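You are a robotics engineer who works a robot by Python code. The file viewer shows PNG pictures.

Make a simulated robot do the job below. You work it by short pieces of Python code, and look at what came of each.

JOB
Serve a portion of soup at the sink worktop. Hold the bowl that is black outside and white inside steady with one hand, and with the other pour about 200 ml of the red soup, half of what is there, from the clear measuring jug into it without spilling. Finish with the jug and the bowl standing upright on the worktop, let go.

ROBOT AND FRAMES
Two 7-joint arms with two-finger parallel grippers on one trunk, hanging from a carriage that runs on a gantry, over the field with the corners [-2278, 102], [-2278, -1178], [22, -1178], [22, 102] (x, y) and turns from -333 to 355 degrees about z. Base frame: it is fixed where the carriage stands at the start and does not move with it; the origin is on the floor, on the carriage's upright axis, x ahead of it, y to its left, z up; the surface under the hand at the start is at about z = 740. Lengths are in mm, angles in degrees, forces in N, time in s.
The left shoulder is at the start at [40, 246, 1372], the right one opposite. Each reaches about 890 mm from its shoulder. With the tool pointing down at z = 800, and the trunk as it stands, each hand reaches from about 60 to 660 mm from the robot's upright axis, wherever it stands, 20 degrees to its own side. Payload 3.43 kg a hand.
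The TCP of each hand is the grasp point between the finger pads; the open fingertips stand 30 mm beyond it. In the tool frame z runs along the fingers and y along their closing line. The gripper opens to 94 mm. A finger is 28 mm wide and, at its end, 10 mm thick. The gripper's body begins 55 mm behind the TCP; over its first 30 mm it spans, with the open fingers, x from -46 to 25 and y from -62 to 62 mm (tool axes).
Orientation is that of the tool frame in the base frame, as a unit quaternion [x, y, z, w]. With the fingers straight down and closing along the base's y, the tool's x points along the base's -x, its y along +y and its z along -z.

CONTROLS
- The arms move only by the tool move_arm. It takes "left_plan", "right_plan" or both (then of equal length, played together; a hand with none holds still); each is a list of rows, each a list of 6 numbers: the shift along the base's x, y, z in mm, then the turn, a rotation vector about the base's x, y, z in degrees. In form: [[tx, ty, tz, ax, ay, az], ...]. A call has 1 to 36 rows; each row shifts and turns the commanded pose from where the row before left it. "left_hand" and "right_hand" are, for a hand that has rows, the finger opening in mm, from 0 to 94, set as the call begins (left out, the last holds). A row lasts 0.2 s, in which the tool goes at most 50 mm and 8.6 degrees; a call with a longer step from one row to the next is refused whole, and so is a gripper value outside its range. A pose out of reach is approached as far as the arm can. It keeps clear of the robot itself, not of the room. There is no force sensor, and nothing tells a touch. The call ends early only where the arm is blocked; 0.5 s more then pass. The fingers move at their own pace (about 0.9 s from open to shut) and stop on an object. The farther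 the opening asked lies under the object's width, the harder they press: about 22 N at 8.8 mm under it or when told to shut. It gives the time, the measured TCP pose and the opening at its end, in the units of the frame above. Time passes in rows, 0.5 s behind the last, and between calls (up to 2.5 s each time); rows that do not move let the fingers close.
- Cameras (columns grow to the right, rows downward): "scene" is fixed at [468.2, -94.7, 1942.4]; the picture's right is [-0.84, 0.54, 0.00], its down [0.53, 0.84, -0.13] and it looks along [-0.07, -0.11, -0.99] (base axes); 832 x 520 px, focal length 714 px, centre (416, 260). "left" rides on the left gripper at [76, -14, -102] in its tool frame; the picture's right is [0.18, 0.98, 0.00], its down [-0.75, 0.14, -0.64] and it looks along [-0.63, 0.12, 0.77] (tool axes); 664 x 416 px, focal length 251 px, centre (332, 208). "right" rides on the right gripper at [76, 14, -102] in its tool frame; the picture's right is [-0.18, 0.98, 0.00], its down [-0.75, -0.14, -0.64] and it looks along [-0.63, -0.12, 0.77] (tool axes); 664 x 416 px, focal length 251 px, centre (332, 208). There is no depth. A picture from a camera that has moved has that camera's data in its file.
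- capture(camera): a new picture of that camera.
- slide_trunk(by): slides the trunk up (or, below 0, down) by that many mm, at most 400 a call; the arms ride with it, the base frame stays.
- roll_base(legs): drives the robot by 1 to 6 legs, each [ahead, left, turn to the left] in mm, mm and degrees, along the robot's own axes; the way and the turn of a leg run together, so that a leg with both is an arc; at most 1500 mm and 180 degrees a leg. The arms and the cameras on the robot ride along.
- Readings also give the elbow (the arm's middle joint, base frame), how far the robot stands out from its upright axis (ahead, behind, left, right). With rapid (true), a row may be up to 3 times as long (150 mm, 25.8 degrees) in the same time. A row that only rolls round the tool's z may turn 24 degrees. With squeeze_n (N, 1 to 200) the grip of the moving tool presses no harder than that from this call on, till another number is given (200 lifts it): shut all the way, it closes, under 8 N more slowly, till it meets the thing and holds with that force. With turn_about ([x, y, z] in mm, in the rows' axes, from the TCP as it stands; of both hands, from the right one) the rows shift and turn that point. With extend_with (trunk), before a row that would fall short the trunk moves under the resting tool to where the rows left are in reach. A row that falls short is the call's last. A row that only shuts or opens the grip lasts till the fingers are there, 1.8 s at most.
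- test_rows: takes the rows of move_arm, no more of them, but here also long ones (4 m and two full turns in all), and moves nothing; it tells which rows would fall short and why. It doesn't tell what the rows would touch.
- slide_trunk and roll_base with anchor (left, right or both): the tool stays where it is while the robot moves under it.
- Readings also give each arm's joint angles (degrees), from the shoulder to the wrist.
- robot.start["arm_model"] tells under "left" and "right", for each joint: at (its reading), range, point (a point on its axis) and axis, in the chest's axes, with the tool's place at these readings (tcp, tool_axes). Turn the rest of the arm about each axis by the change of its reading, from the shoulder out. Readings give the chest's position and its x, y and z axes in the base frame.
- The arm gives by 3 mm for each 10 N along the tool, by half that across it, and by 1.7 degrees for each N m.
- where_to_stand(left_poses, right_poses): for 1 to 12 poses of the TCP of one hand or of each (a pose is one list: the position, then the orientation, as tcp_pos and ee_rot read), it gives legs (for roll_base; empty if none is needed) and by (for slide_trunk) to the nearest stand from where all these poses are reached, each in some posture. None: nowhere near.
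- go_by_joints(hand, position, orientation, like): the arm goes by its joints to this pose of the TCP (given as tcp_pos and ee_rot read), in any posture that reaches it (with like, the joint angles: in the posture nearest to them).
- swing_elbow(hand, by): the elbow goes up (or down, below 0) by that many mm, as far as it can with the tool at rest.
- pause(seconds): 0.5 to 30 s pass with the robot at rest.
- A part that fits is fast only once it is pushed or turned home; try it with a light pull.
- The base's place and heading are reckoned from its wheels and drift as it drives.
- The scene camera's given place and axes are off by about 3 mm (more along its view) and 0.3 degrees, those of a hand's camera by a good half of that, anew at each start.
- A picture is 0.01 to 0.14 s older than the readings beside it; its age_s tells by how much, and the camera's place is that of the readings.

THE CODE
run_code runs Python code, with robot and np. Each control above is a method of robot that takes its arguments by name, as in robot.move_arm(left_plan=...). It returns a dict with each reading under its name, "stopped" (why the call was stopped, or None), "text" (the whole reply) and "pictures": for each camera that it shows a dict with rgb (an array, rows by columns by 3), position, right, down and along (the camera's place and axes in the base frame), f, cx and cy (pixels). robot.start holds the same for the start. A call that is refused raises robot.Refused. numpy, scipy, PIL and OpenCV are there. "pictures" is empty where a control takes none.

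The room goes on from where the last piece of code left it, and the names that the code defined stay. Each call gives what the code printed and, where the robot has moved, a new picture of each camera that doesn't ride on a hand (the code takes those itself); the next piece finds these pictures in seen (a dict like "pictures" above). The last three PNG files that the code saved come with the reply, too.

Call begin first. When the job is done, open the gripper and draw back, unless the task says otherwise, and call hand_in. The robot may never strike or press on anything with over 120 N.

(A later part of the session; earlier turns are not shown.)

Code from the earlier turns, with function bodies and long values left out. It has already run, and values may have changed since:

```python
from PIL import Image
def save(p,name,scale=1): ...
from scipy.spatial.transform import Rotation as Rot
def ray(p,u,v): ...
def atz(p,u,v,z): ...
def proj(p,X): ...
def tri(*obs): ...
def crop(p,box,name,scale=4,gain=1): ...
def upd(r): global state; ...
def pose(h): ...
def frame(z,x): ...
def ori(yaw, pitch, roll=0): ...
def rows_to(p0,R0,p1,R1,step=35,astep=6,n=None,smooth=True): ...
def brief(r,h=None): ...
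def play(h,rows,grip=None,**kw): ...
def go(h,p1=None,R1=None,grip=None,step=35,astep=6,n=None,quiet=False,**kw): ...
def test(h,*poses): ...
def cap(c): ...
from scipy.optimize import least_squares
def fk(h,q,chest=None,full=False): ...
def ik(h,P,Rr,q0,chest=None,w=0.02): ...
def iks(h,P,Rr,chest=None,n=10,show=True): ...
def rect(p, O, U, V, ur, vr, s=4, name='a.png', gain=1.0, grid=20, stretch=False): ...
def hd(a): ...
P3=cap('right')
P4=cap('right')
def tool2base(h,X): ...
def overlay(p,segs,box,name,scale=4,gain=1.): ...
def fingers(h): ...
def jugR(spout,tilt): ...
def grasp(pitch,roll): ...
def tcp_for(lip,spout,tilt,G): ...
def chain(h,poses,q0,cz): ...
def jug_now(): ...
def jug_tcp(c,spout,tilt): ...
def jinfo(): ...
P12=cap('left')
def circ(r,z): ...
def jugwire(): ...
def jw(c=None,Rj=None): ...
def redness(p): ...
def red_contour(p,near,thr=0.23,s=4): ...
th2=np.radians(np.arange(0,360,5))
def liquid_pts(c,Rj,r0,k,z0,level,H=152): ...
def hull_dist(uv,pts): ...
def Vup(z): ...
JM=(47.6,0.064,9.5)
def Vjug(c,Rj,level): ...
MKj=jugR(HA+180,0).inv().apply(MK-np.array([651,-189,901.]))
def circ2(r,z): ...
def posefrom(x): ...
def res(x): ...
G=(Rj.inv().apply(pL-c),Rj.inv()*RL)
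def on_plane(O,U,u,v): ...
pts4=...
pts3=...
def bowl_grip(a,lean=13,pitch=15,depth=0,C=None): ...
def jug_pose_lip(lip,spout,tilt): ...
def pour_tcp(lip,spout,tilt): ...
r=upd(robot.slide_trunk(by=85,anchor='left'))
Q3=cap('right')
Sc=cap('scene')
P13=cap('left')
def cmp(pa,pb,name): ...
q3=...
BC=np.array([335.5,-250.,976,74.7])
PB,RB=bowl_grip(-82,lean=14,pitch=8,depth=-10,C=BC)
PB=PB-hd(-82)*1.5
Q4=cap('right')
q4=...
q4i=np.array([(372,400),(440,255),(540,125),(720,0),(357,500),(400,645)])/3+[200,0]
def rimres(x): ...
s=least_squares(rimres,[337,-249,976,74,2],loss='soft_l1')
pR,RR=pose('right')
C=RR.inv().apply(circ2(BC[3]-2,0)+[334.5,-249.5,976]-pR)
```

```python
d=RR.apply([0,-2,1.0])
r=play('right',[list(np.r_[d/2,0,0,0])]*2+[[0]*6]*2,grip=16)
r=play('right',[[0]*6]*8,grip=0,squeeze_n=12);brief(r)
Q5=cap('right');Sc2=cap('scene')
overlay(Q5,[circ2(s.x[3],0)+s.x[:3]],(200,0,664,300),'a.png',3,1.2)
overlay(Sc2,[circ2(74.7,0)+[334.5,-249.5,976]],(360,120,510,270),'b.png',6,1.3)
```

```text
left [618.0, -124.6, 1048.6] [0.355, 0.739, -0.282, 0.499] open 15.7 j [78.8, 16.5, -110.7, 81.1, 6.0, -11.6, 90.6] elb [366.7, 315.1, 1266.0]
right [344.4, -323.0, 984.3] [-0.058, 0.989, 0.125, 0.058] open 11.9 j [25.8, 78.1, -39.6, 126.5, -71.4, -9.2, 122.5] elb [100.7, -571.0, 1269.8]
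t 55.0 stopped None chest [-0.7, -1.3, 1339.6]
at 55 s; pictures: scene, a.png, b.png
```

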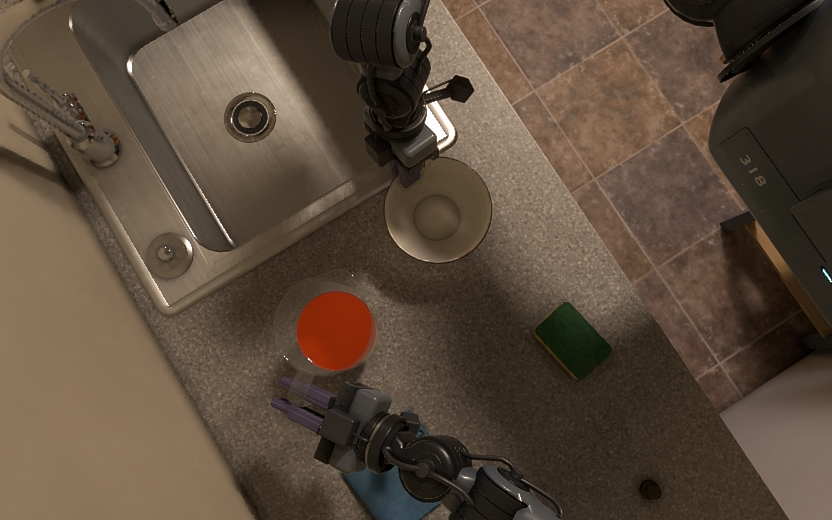

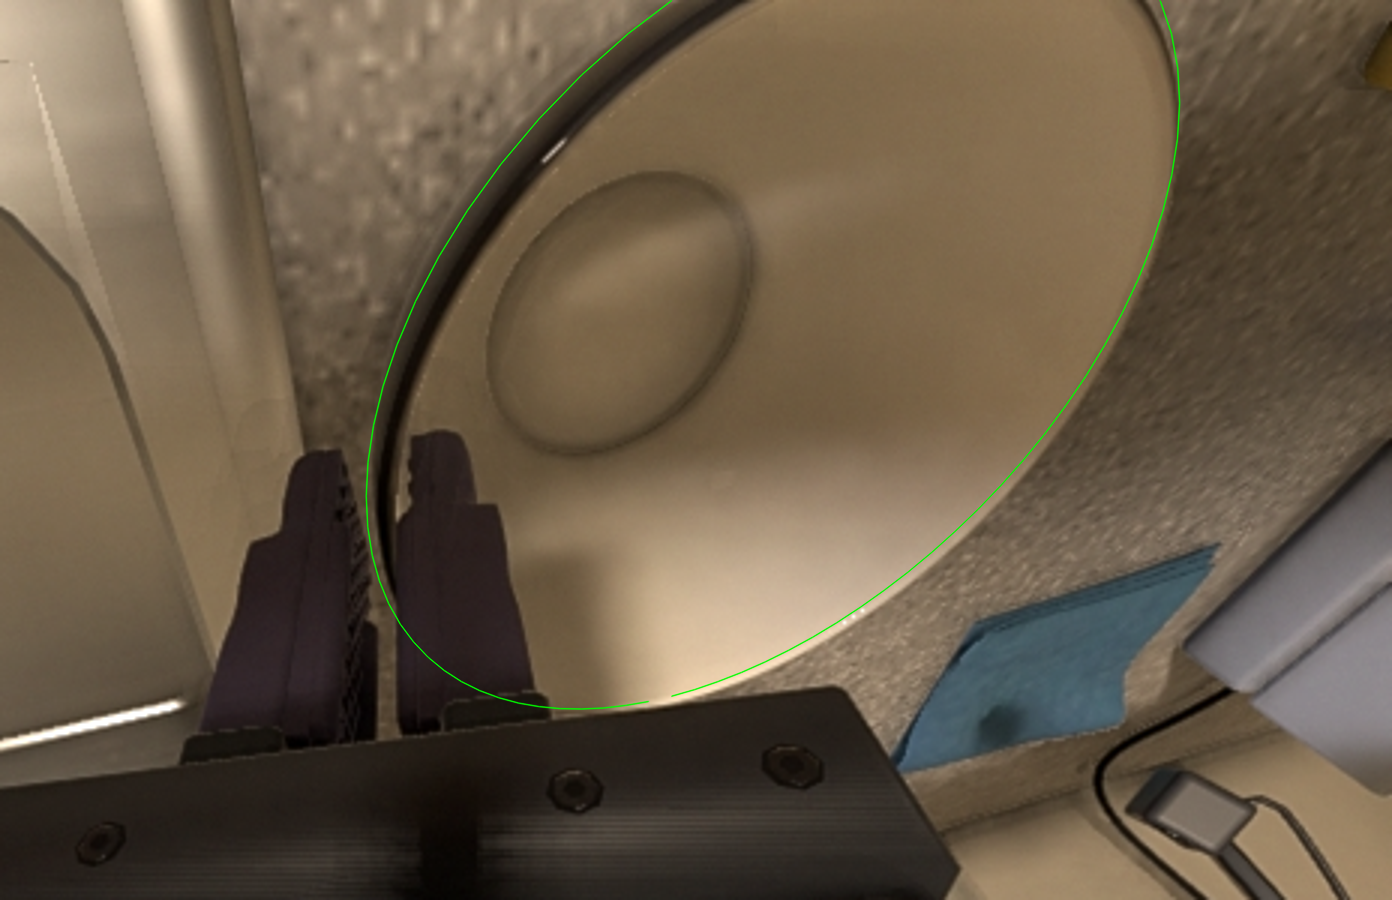

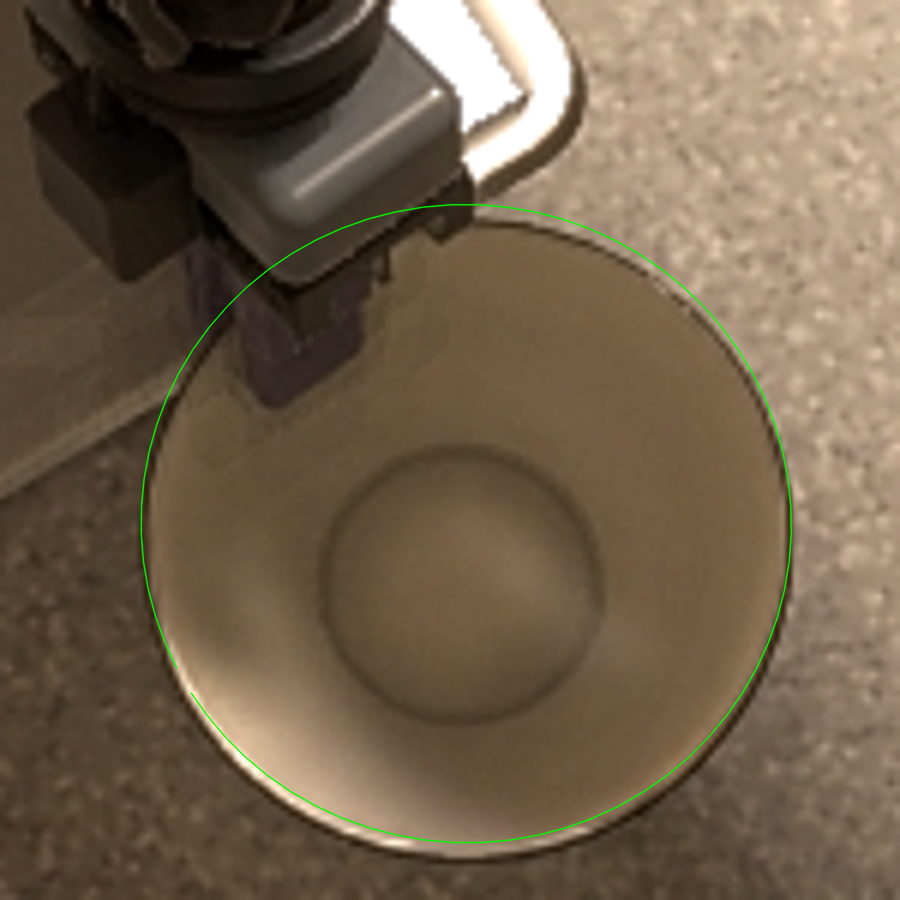

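```python
r=play('right',[[0]*6]*5,grip=0,squeeze_n=18);brief(r,'right')
Q6=cap('right');Sc3=cap('scene')
crop(Q6,(260,110,400,260),'a.png',7,1.7)
overlay(Sc3,[circ2(74.7,0)+[335.8,-245,976]],(360,120,510,270),'b.png',6,1.3)
```

```text
right [342.8, -323.1, 984.3] [-0.057, 0.989, 0.126, 0.061] open 11.6 j [25.5, 78.4, -39.5, 126.7, -70.7, -9.2, 122.4] elb [97.7, -572.2, 1270.8]
t 56.1 stopped None chest [-0.6, -1.4, 1339.6]
at 56 s; pictures: scene, a.png, b.png
```

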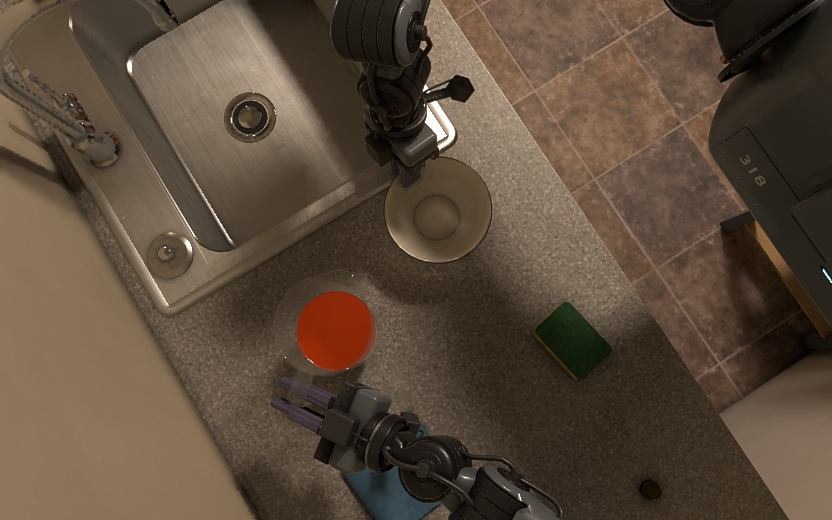

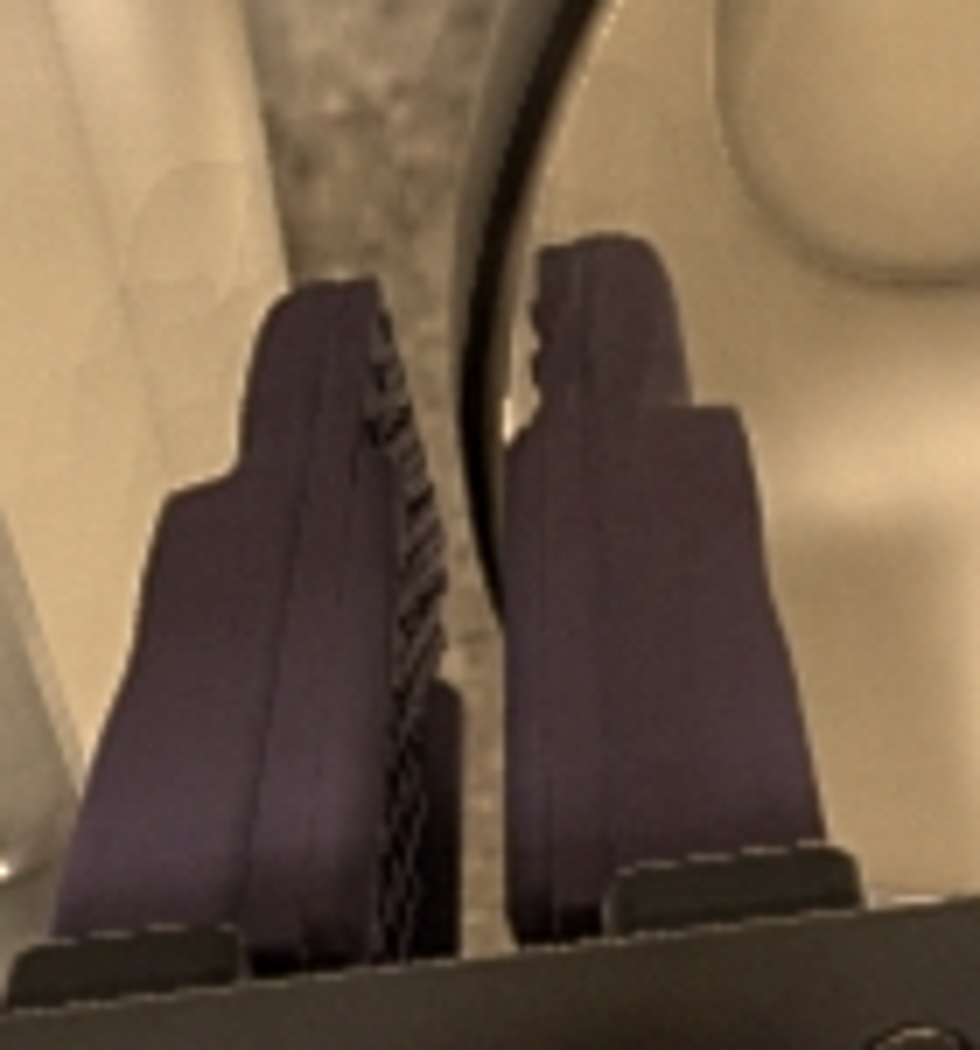

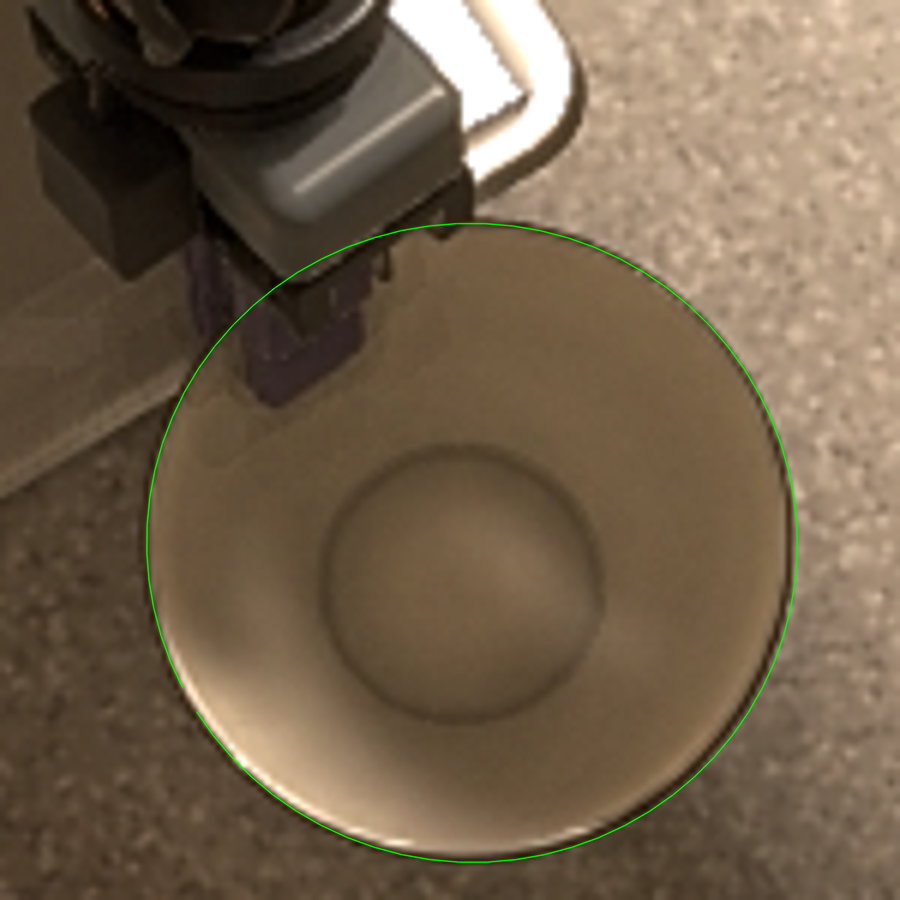

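```python
from scipy.interpolate import PchipInterpolator as PC
BC=np.array([335.8,-245.5,977,74.7]); SP=-151.; LIP=np.array([71,0,153.])
TT=[0,15,30,42,52,58,70,80]
fb=PC(TT,[150,112,66,36,22,20,20,20]); fz=PC(TT,[1090,1080,1058,1037,1018,1009,1001,998])
AIM=BC[:2]+np.array([-2,4])
def lip_at(t): return np.r_[AIM,float(fz(t))]-hd(SP)*float(fb(t))
zz=np.arange(6,154,4.)
def outer(z):
    r=50+(z-6)*9.5/147+11.5*np.clip((z-125)/28,0,1)**1.5*np.exp(-(((th2+np.pi)%(2*np.pi)-np.pi)/0.3)**2)
    return np.c_[r*np.cos(th2),r*np.sin(th2),np.full_like(th2,z)]
JS=np.concatenate([outer(z) for z in zz])
def box(x,y,z,s=8): 
    g=np.meshgrid(*[np.linspace(a,b,max(2,int((b-a)/s))) for a,b in(x,y,z)]);return np.stack(g,-1).reshape(-1,3)
HB=np.r_[box((-25,25),(-52,52),(-130,-55)),box((-46,-25),(-22,22),(-95,-55)),box((-14,14),(-24,24),(-55,30)),box((-50,50),(-50,50),(-240,-130)),box((25,95),(-30,30),(-125,-85))]
from scipy.spatial import cKDTree
RH=cKDTree(tool2base('right',HB)); RIM=cKDTree(circ2(BC[3],0)+BC[:3])
for t in(0,8,15,22,30,36,42,47,52,56,60,65,70,75):
    c,Rj=jug_pose_lip(lip_at(t),SP,t);X=c+Rj.apply(JS);P,Rr=pour_tcp(lip_at(t),SP,t);H=P+Rr.apply(HB)
    print(t,'rim',round(RIM.query(X)[0].min()),'minz',round(X[:,2].min()),'Rhand',round(RH.query(X)[0].min()),'hands',round(RH.query(H)[0].min()),'Lminz',round(H[:,2].min()),P.round(0))
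test('left',*[pour_tcp(lip_at(t),SP,t) for t in(0,15,30,42,52,58,65,72)])
```

```text
0 rim 94 minz 943 Rhand 165 hands 290 Lminz 983 [ 612.  -89. 1053.]
8 rim 89 minz 943 Rhand 146 hands 274 Lminz 1003 [ 598.  -96. 1072.]
15 rim 80 minz 943 Rhand 128 hands 254 Lminz 1016 [ 582. -105. 1087.]
22 rim 67 minz 943 Rhand 107 hands 230 Lminz 1027 [ 561. -117. 1099.]
30 rim 49 minz 941 Rhand 84 hands 203 Lminz 1037 [ 535. -131. 1109.]
36 rim 38 minz 941 Rhand 69 hands 184 Lminz 1045 [ 515. -142. 1116.]
42 rim 28 minz 942 Rhand 58 hands 164 Lminz 1052 [ 496. -153. 1121.]
47 rim 21 minz 942 Rhand 51 hands 149 Lminz 1057 [ 482. -161. 1124.]
52 rim 16 minz 944 Rhand 47 hands 137 Lminz 1063 [ 469. -168. 1127.]
56 rim 14 minz 947 Rhand 46 hands 129 Lminz 1068 [ 461. -172. 1129.]
60 rim 15 minz 952 Rhand 46 hands 121 Lminz 1075 [ 453. -177. 1133.]
65 rim 17 minz 960 Rhand 44 hands 112 Lminz 1084 [ 443. -182. 1139.]
70 rim 19 minz 970 Rhand 42 hands 102 Lminz 1095 [ 432. -188. 1145.]
75 rim 23 minz 981 Rhand 39 hands 92 Lminz 1102 [ 421. -195. 1151.]
every row is in reach
at 56 s; pictures: scene
```

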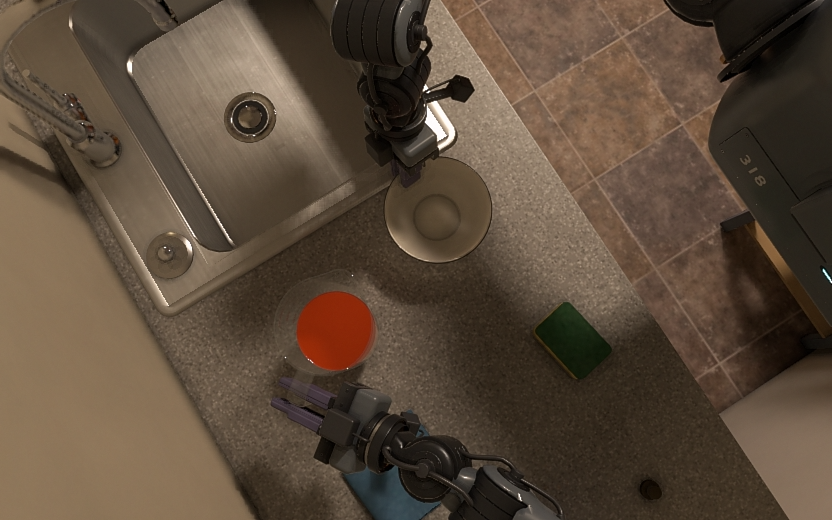

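```python
go('left',*pour_tcp(lip_at(0),SP,0),n=12);jinfo()
TILT=0.
def tilt_to(t1,n,ease=True,hold=0):
    global TILT
    u=np.arange(n+1)/n
    if ease: u=u*u*(3-2*u)
    ts=TILT+(t1-TILT)*u; ps=[pour_tcp(lip_at(t),SP,t) for t in ts]
    rows=[rows_to(*ps[i],*ps[i+1],n=1)[0] for i in range(n)]+[[0]*6]*hold
    r=play('left',rows);TILT=t1
    brief(r,'left');jinfo();print('right',r['right_tcp_pos'],r['right_opening']);return r
tilt_to(40,34)
def look():
    global Pn,Qn,Sn
    Pn=cap('left');Qn=cap('right');Sn=cap('scene')
look()
c,Rj=jug_now()
overlay(Pn,jw(c,Rj)[3:4]+[c+Rj.apply(MKj)],(0,0,450,260),'a.png',3,1.4)
overlay(Sn,jw(),(320,140,520,380),'b.png',4.5,1.6)
overlay(Qn,jw()[:3],(200,0,664,416),'c.png',2.5,1.3)
```

```text
left [611.2, -89.9, 1054.0] [0.4, 0.69, -0.341, 0.498] open 15.6 j [78.3, 22.2, -112.4, 80.9, 11.8, 3.4, 86.5] elb [354.3, 348.9, 1263.4]
t 59.0 stopped None chest [0.6, -1.1, 1341.1]
jug [ 527.  -135.8  937.8] yaw,tilt,side [-150.7    0.2   -0. ] lip [ 464.8 -170.8 1090.6]
left [500.9, -150.8, 1120.8] [0.562, 0.556, -0.089, 0.606] open 14.9 j [88.5, 17.5, -119.6, 106.8, 17.7, -34.8, 51.2] elb [368.3, 323.8, 1320.7]
t 66.0 stopped None chest [-0.9, -1.3, 1345.5]
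jug [ 500.9 -149.4  970.2] yaw,tilt,side [-151.    39.9    0. ] lip [ 367.3 -223.3 1041.9]
right [342.7, -323.1, 984.3] 11.6
at 66 s; pictures: scene, a.png, b.png, c.png
```

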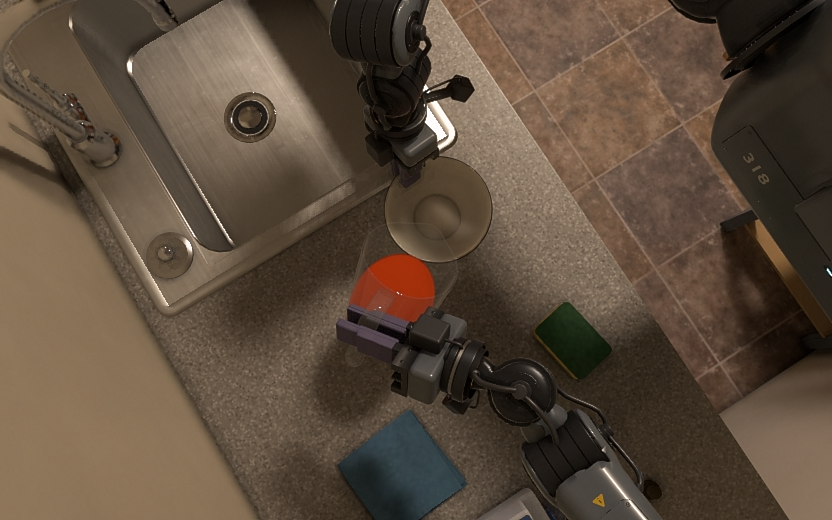

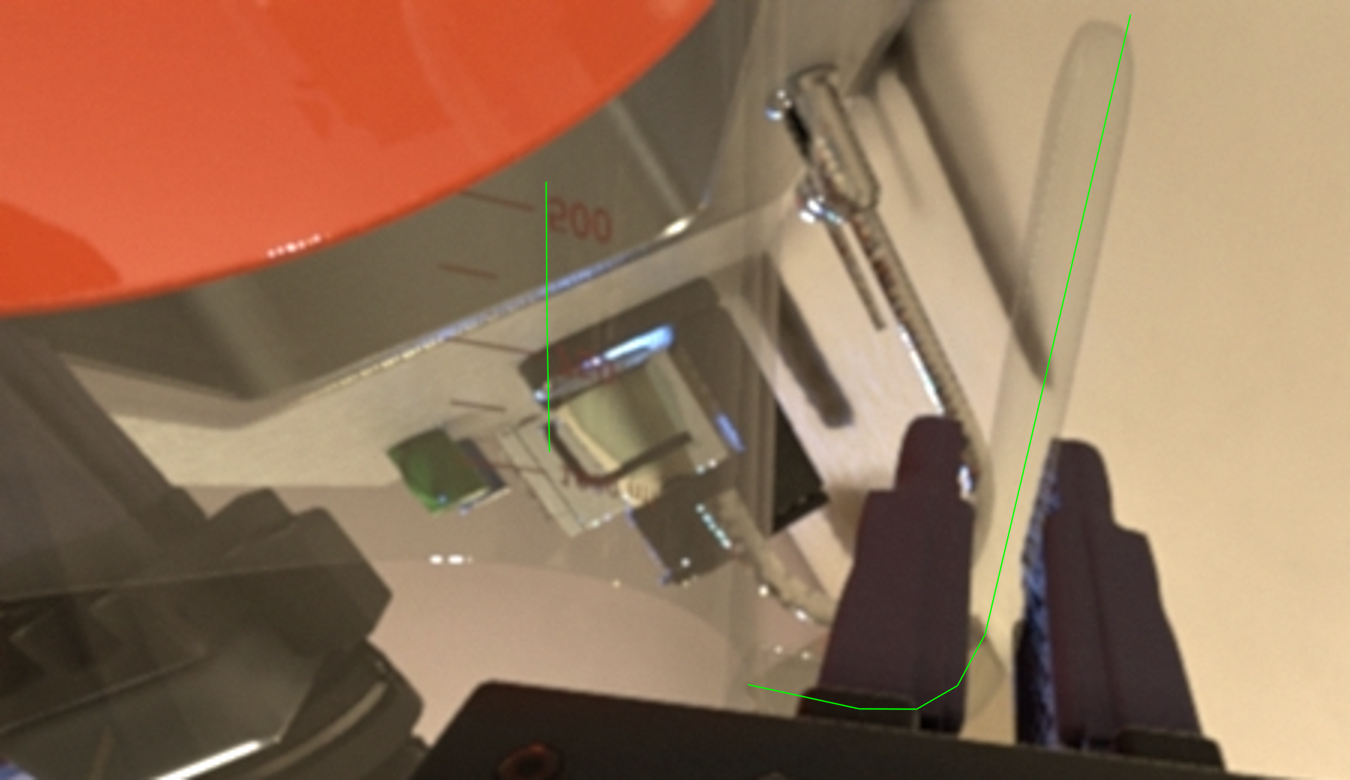

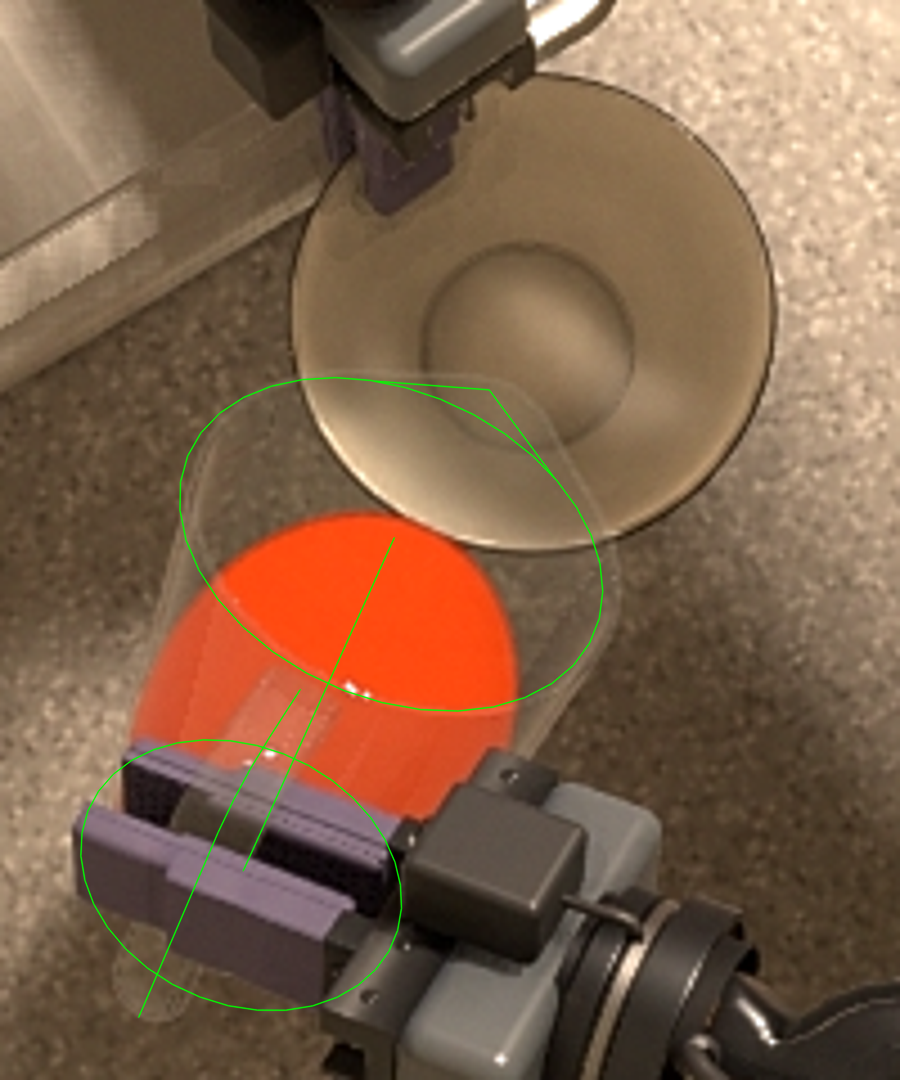

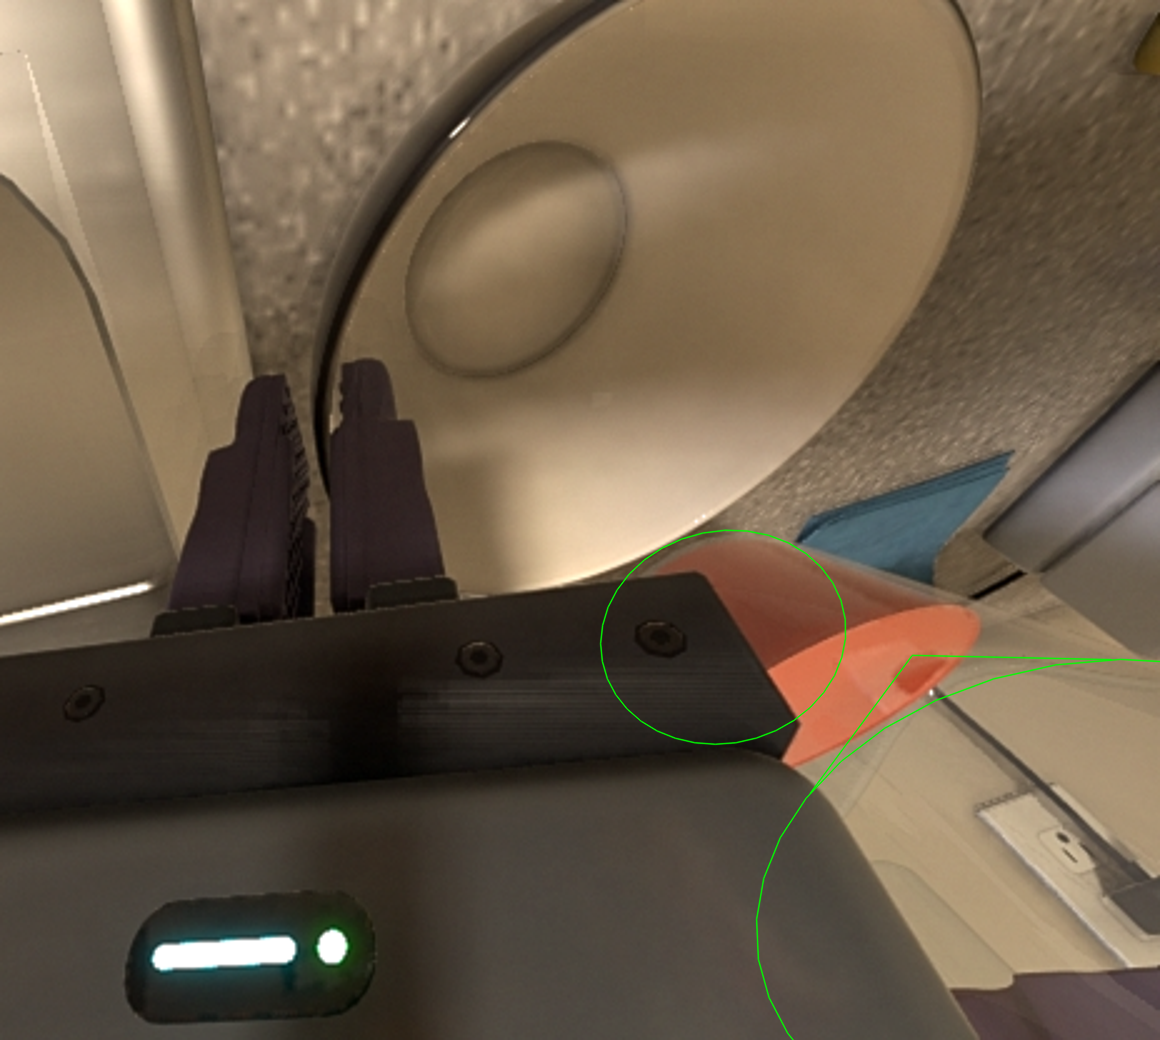

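```python
tilt_to(53,20,hold=2)
def show():
    look()
    crop(Pn,(0,0,450,260),'a.png',2.5,1.3)
    crop(Sn,(340,140,520,340),'b.png',5,1.5)
    crop(Qn,(280,0,664,340),'c.png',2.8,1.3)
show()
```

```text
left [468.2, -169.3, 1129.0] [0.599, 0.499, -0.001, 0.627] open 14.8 j [91.3, 11.9, -123.3, 110.7, 24.0, -46.0, 38.5] elb [375.0, 290.8, 1331.9]
t 70.5 stopped None chest [-0.0, -0.4, 1340.8]
jug [ 497.7 -151.6  982.4] yaw,tilt,side [-150.7   52.9    0.1] lip [ 353.9 -232.1 1018. ]
right [343.1, -322.9, 984.4] 11.6
at 71 s; pictures: scene, a.png, b.png, c.png
```

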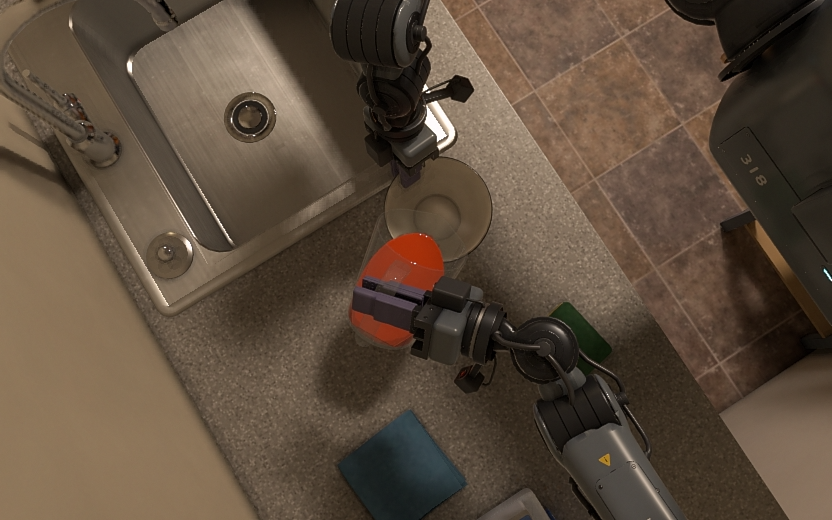

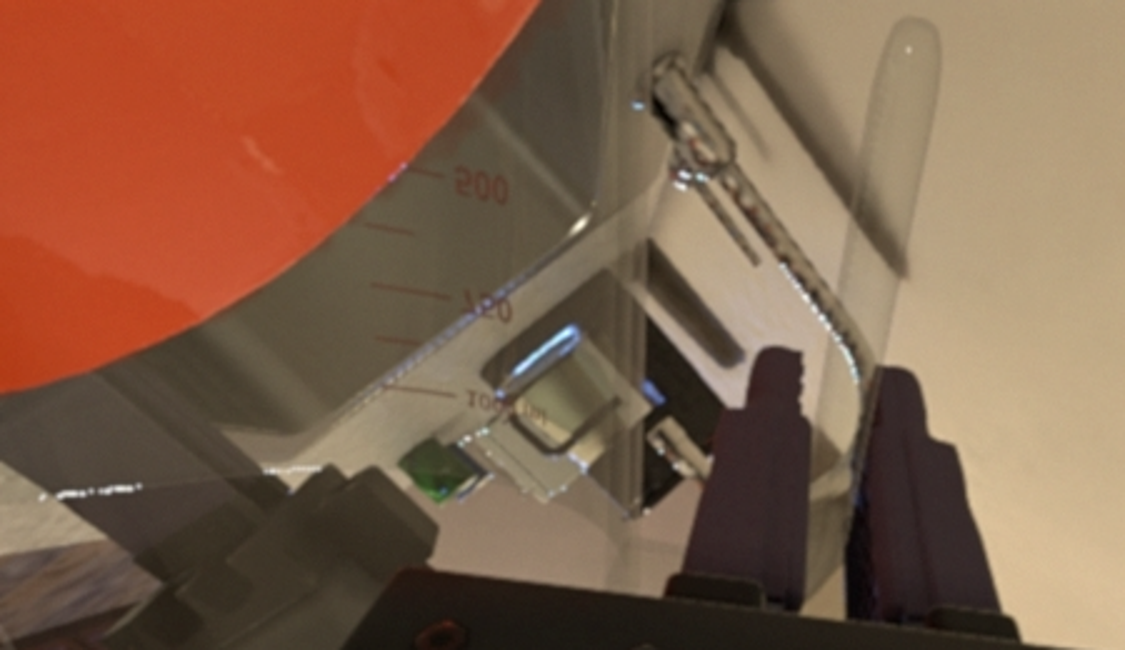

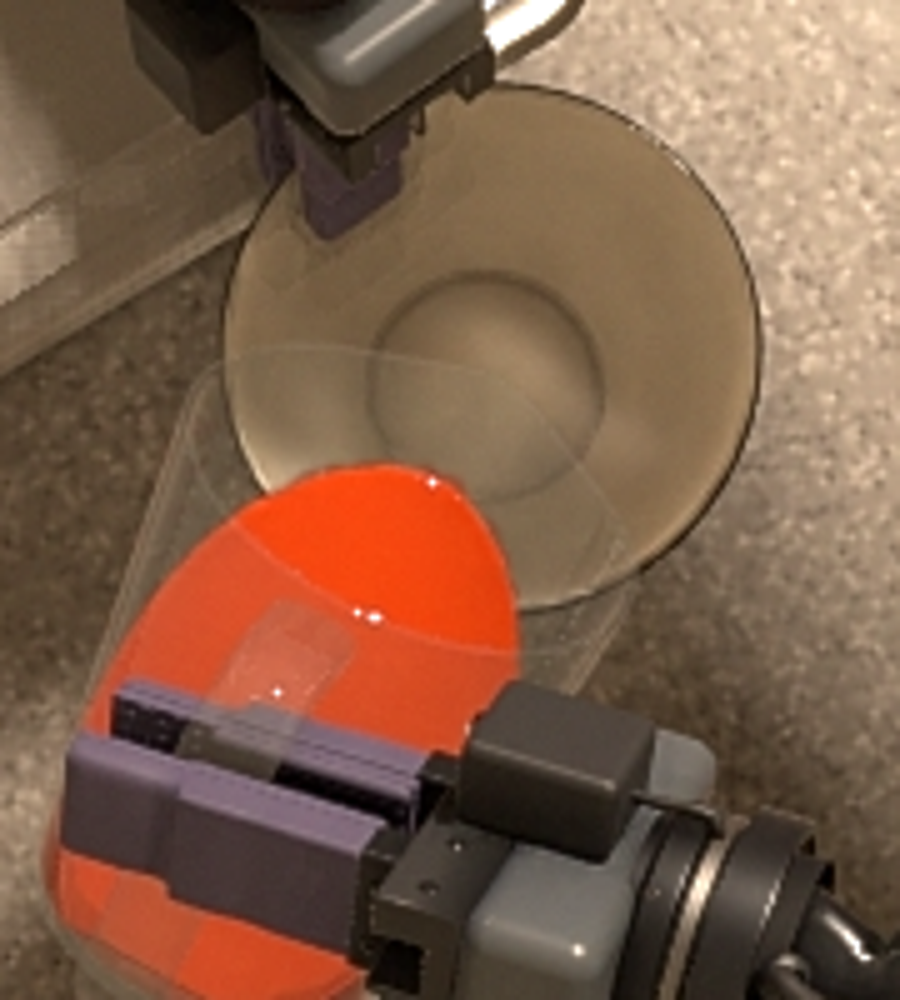

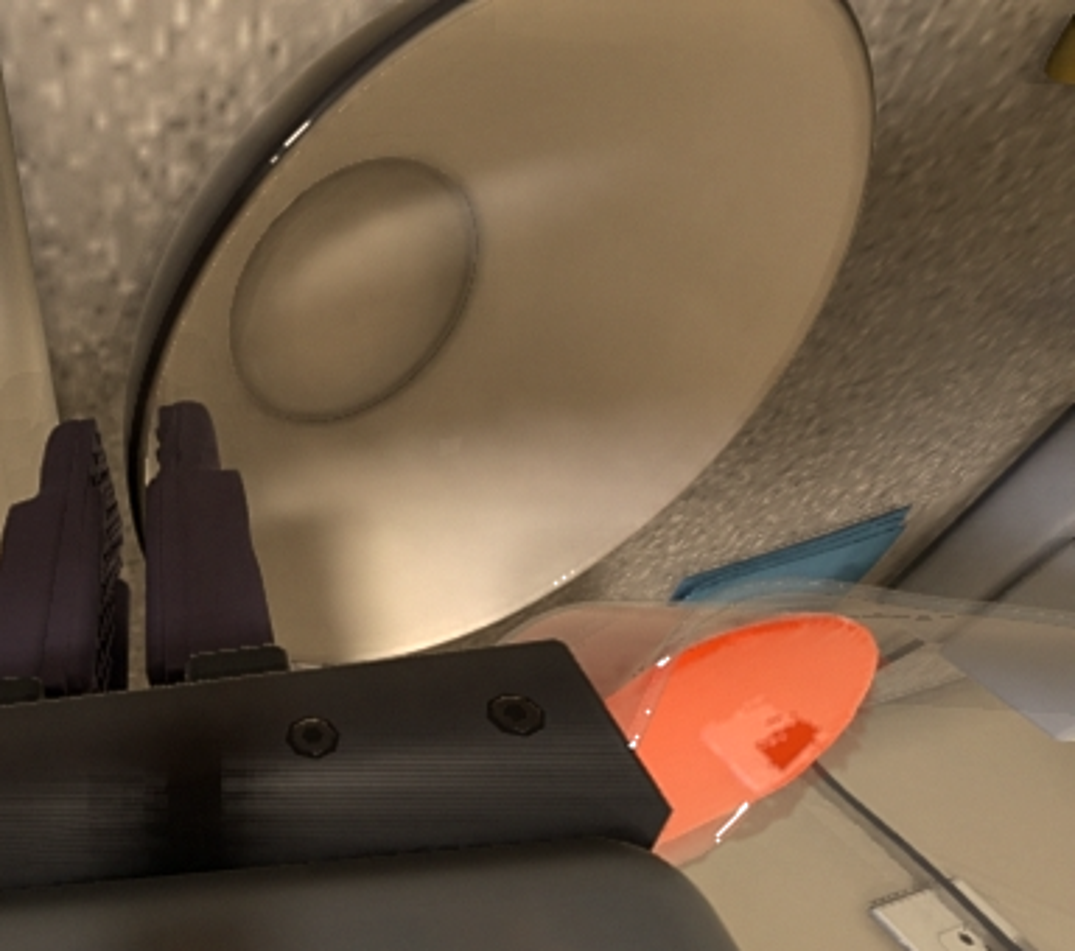

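```python
def estV(mk,Pn,Sn,Qn,verbose=True,level0=None):
    c0,Rj0=jug_now()
    lev0=(c0+Rj0.apply([57,0,140]))[2] if level0 is None else level0
    def good(p,cc):
        # keep outline points whose outside is not a dark or purple part of the hand
        return cc
    near=c0+Rj0.apply([25,0,70])
    obs=[(Pn,red_contour(Pn,near,thr=.25)),(Sn,red_contour(Sn,c0+Rj0.apply([40,0,100]),thr=.25))]
    def pf(x):
        g=c0+Rj0.apply(G[0]); D=Rot.from_rotvec(x[3:6],degrees=True)
        return g+x[:3]+D.apply(c0-g),D*Rj0
    def res(x):
        c,Rj=pf(x);lp=liquid_pts(c,Rj,*JM,x[6])
        return np.r_[hull_dist(proj(Pn,lp),obs[0][1]),hull_dist(proj(Sn,lp+x[7:10]),obs[1][1])*.5,(proj(Pn,c+Rj.apply(MKj))-mk).ravel()*3,x[:3]/1.5,x[3:6]/3,x[7:10]/2]
    s=least_squares(res,[0]*6+[lev0,0,0,0],loss='soft_l1',f_scale=1)
    s=least_squares(res,s.x,loss='cauchy',f_scale=0.8)
    c,Rj=pf(s.x);V=Vjug(c,Rj,s.x[6])
    if verbose: print('V',round(V),'pose',Rj.as_euler('ZYX',degrees=True),'level',s.x[6].round(1),'lipz',(c+Rj.apply(LIP))[2].round(1),s.x[:3],np.median(np.abs(s.fun)))
    return V,c,Rj,s.x[6]
mk=np.array([[456,397],[449,297],[445,176]])/2.5
estV(mk,Pn,Sn,Qn);
tilt_to(59,14,hold=5);show();estV(mk,Pn,Sn,Qn);
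```

```text
Traceback (most recent call last):
  File "code36", line 21, in <module>
    estV(mk,Pn,Sn,Qn);
    ~~~~^^^^^^^^^^^^^
  File "code36", line 15, in estV
    s=least_squares(res,[0]*6+[lev0,0,0,0],loss='soft_l1',f_scale=1)
  File "code36", line 14, in res
    return np.r_[hull_dist(proj(Pn,lp),obs[0][1]),hull_dist(proj(Sn,lp+x[7:10]),obs[1][1])*.5,(proj(Pn,c+Rj.apply(MKj))-mk).ravel()*3,x[:3]/1.5,x[3:6]/3,x[7:10]/2]
                 ~~~~~~~~~^^^^^^^^^^^^^^^^^^^^^^^
  File "code23", line 22, in hull_dist
    e=ConvexHull(uv).equations
      ~~~~~~~~~~^^^^
ValueError: No points given
at 71 s; pictures: none, as the robot has not moved
```

```python
def estV(mk,Pn,Sn,verbose=True,zj=135,draw=False):
    c0,Rj0=jug_now()
    lev0=(c0+Rj0.apply([55,0,zj]))[2]
    obs=[(Pn,red_contour(Pn,c0+Rj0.apply([25,10,50]),thr=.25)),(Sn,red_contour(Sn,c0+Rj0.apply([40,0,100]),thr=.25))]
    def pf(x):
        g=c0+Rj0.apply(G[0]); D=Rot.from_rotvec(x[3:6],degrees=True)
        return g+x[:3]+D.apply(c0-g),D*Rj0
    def res(x):
        c,Rj=pf(x);lp=liquid_pts(c,Rj,*JM,x[6]+lev0)
        return np.r_[hull_dist(proj(Pn,lp),obs[0][1]),hull_dist(proj(Sn,lp+x[7:10]),obs[1][1])*.5,(proj(Pn,c+Rj.apply(MKj))-mk).ravel()*3,x[:3]/1.5,x[3:6]/3,x[7:10]/2]
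    s=least_squares(res,np.zeros(10),loss='soft_l1',f_scale=1,bounds=(-25,25))
    s=least_squares(res,s.x,loss='cauchy',f_scale=0.8,bounds=(-25,25))
    c,Rj=pf(s.x);lv=s.x[6]+lev0;V=Vjug(c,Rj,lv)
    if verbose: print('V',round(V),'pose',Rj.as_euler('ZYX',degrees=True),'level',lv.round(1),'lipz',(c+Rj.apply(LIP))[2].round(1),s.x[:3],np.median(np.abs(s.fun)))
    if draw:
        lp=liquid_pts(c,Rj,*JM,lv);n=len(lp)//2
        overlay(Pn,[lp[n:],c+Rj.apply(MKj)],(0,0,450,260),'a.png',2.5,1.3)
        overlay(Sn,[lp[n:]+s.x[7:10]],(340,140,520,360),'b.png',4.5,1.5)
    return V,c,Rj,lv
estV(mk,Pn,Sn,draw=True);
```

```text
V 395 pose [-150.54   51.16    0.87] level 1018.4 lipz 1022.2 [-3.13 -0.01  0.16] 0.24631372302224008
at 71 s; pictures: a.png, b.png
```

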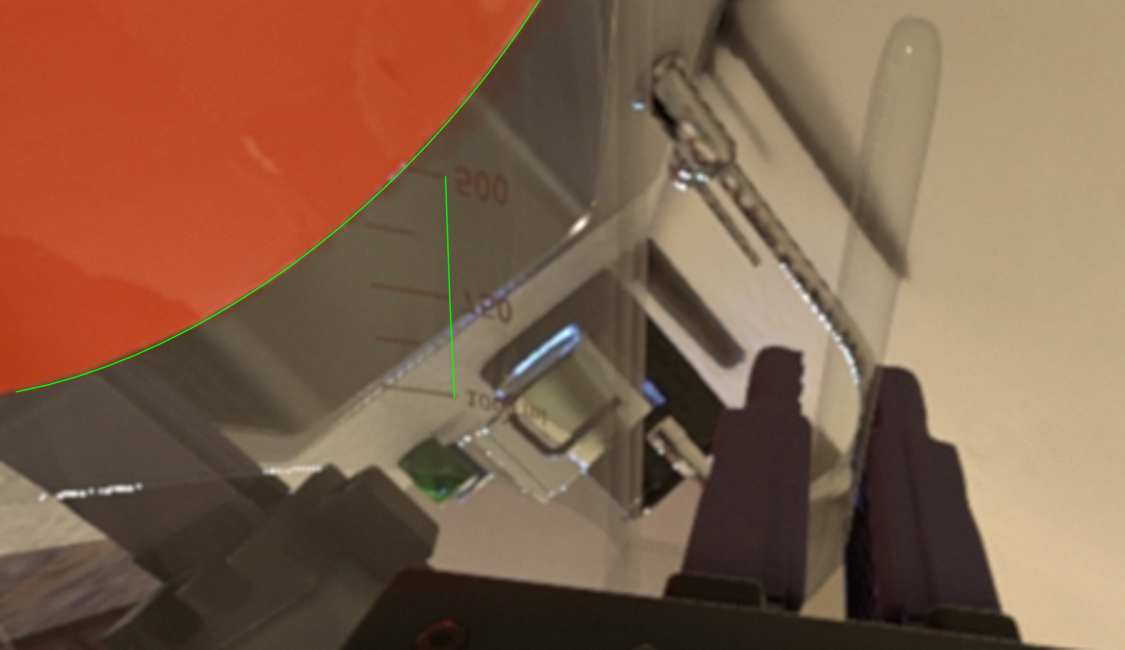

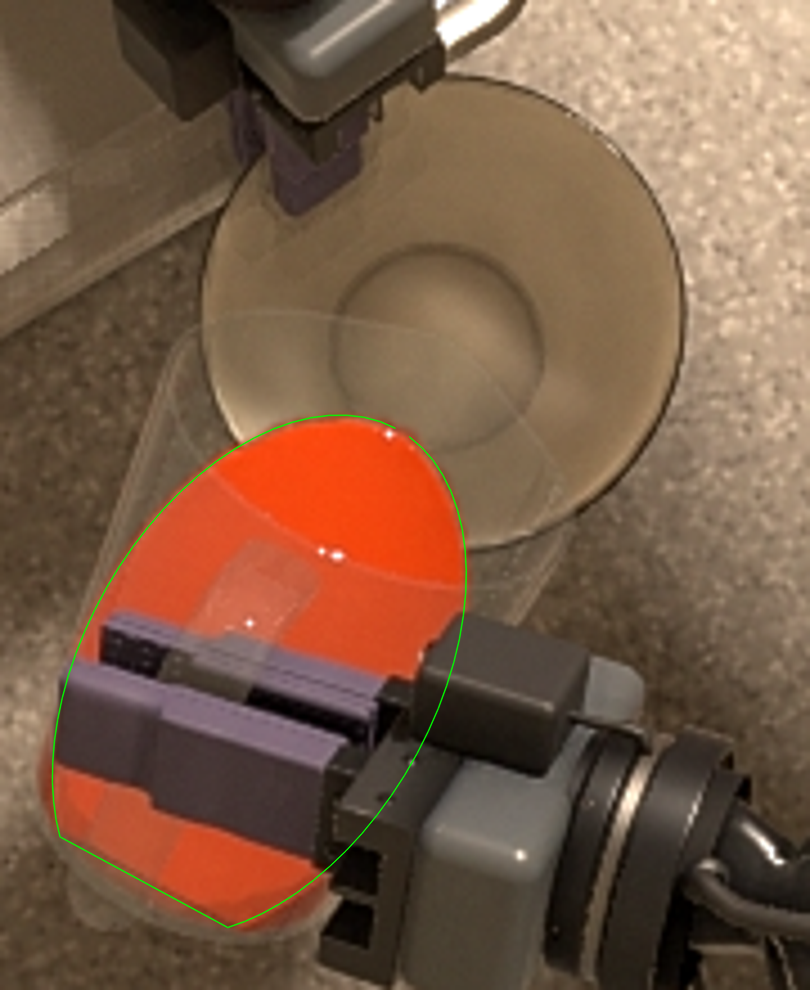

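```python
tilt_to(58,12,hold=5);show();estV(mk,Pn,Sn);
```

```text
left [455.5, -175.5, 1132.3] [0.611, 0.474, 0.031, 0.633] open 14.8 j [91.9, 9.8, -124.7, 111.8, 27.8, -49.7, 32.2] elb [379.5, 278.8, 1334.9]
t 74.1 stopped None chest [-0.0, -0.3, 1340.8]
jug [ 496.1 -152.1  989.2] yaw,tilt,side [-150.6   57.8    0.4] lip [ 349.9 -233.5 1010.6]
right [343.1, -322.9, 984.4] 11.6
V 371 pose [-147.61   59.63    4.91] level 1020.5 lipz 1010.6 [-7.07  2.92  3.89] 0.5154083821949484
at 74 s; pictures: scene, a.png, b.png, c.png
```

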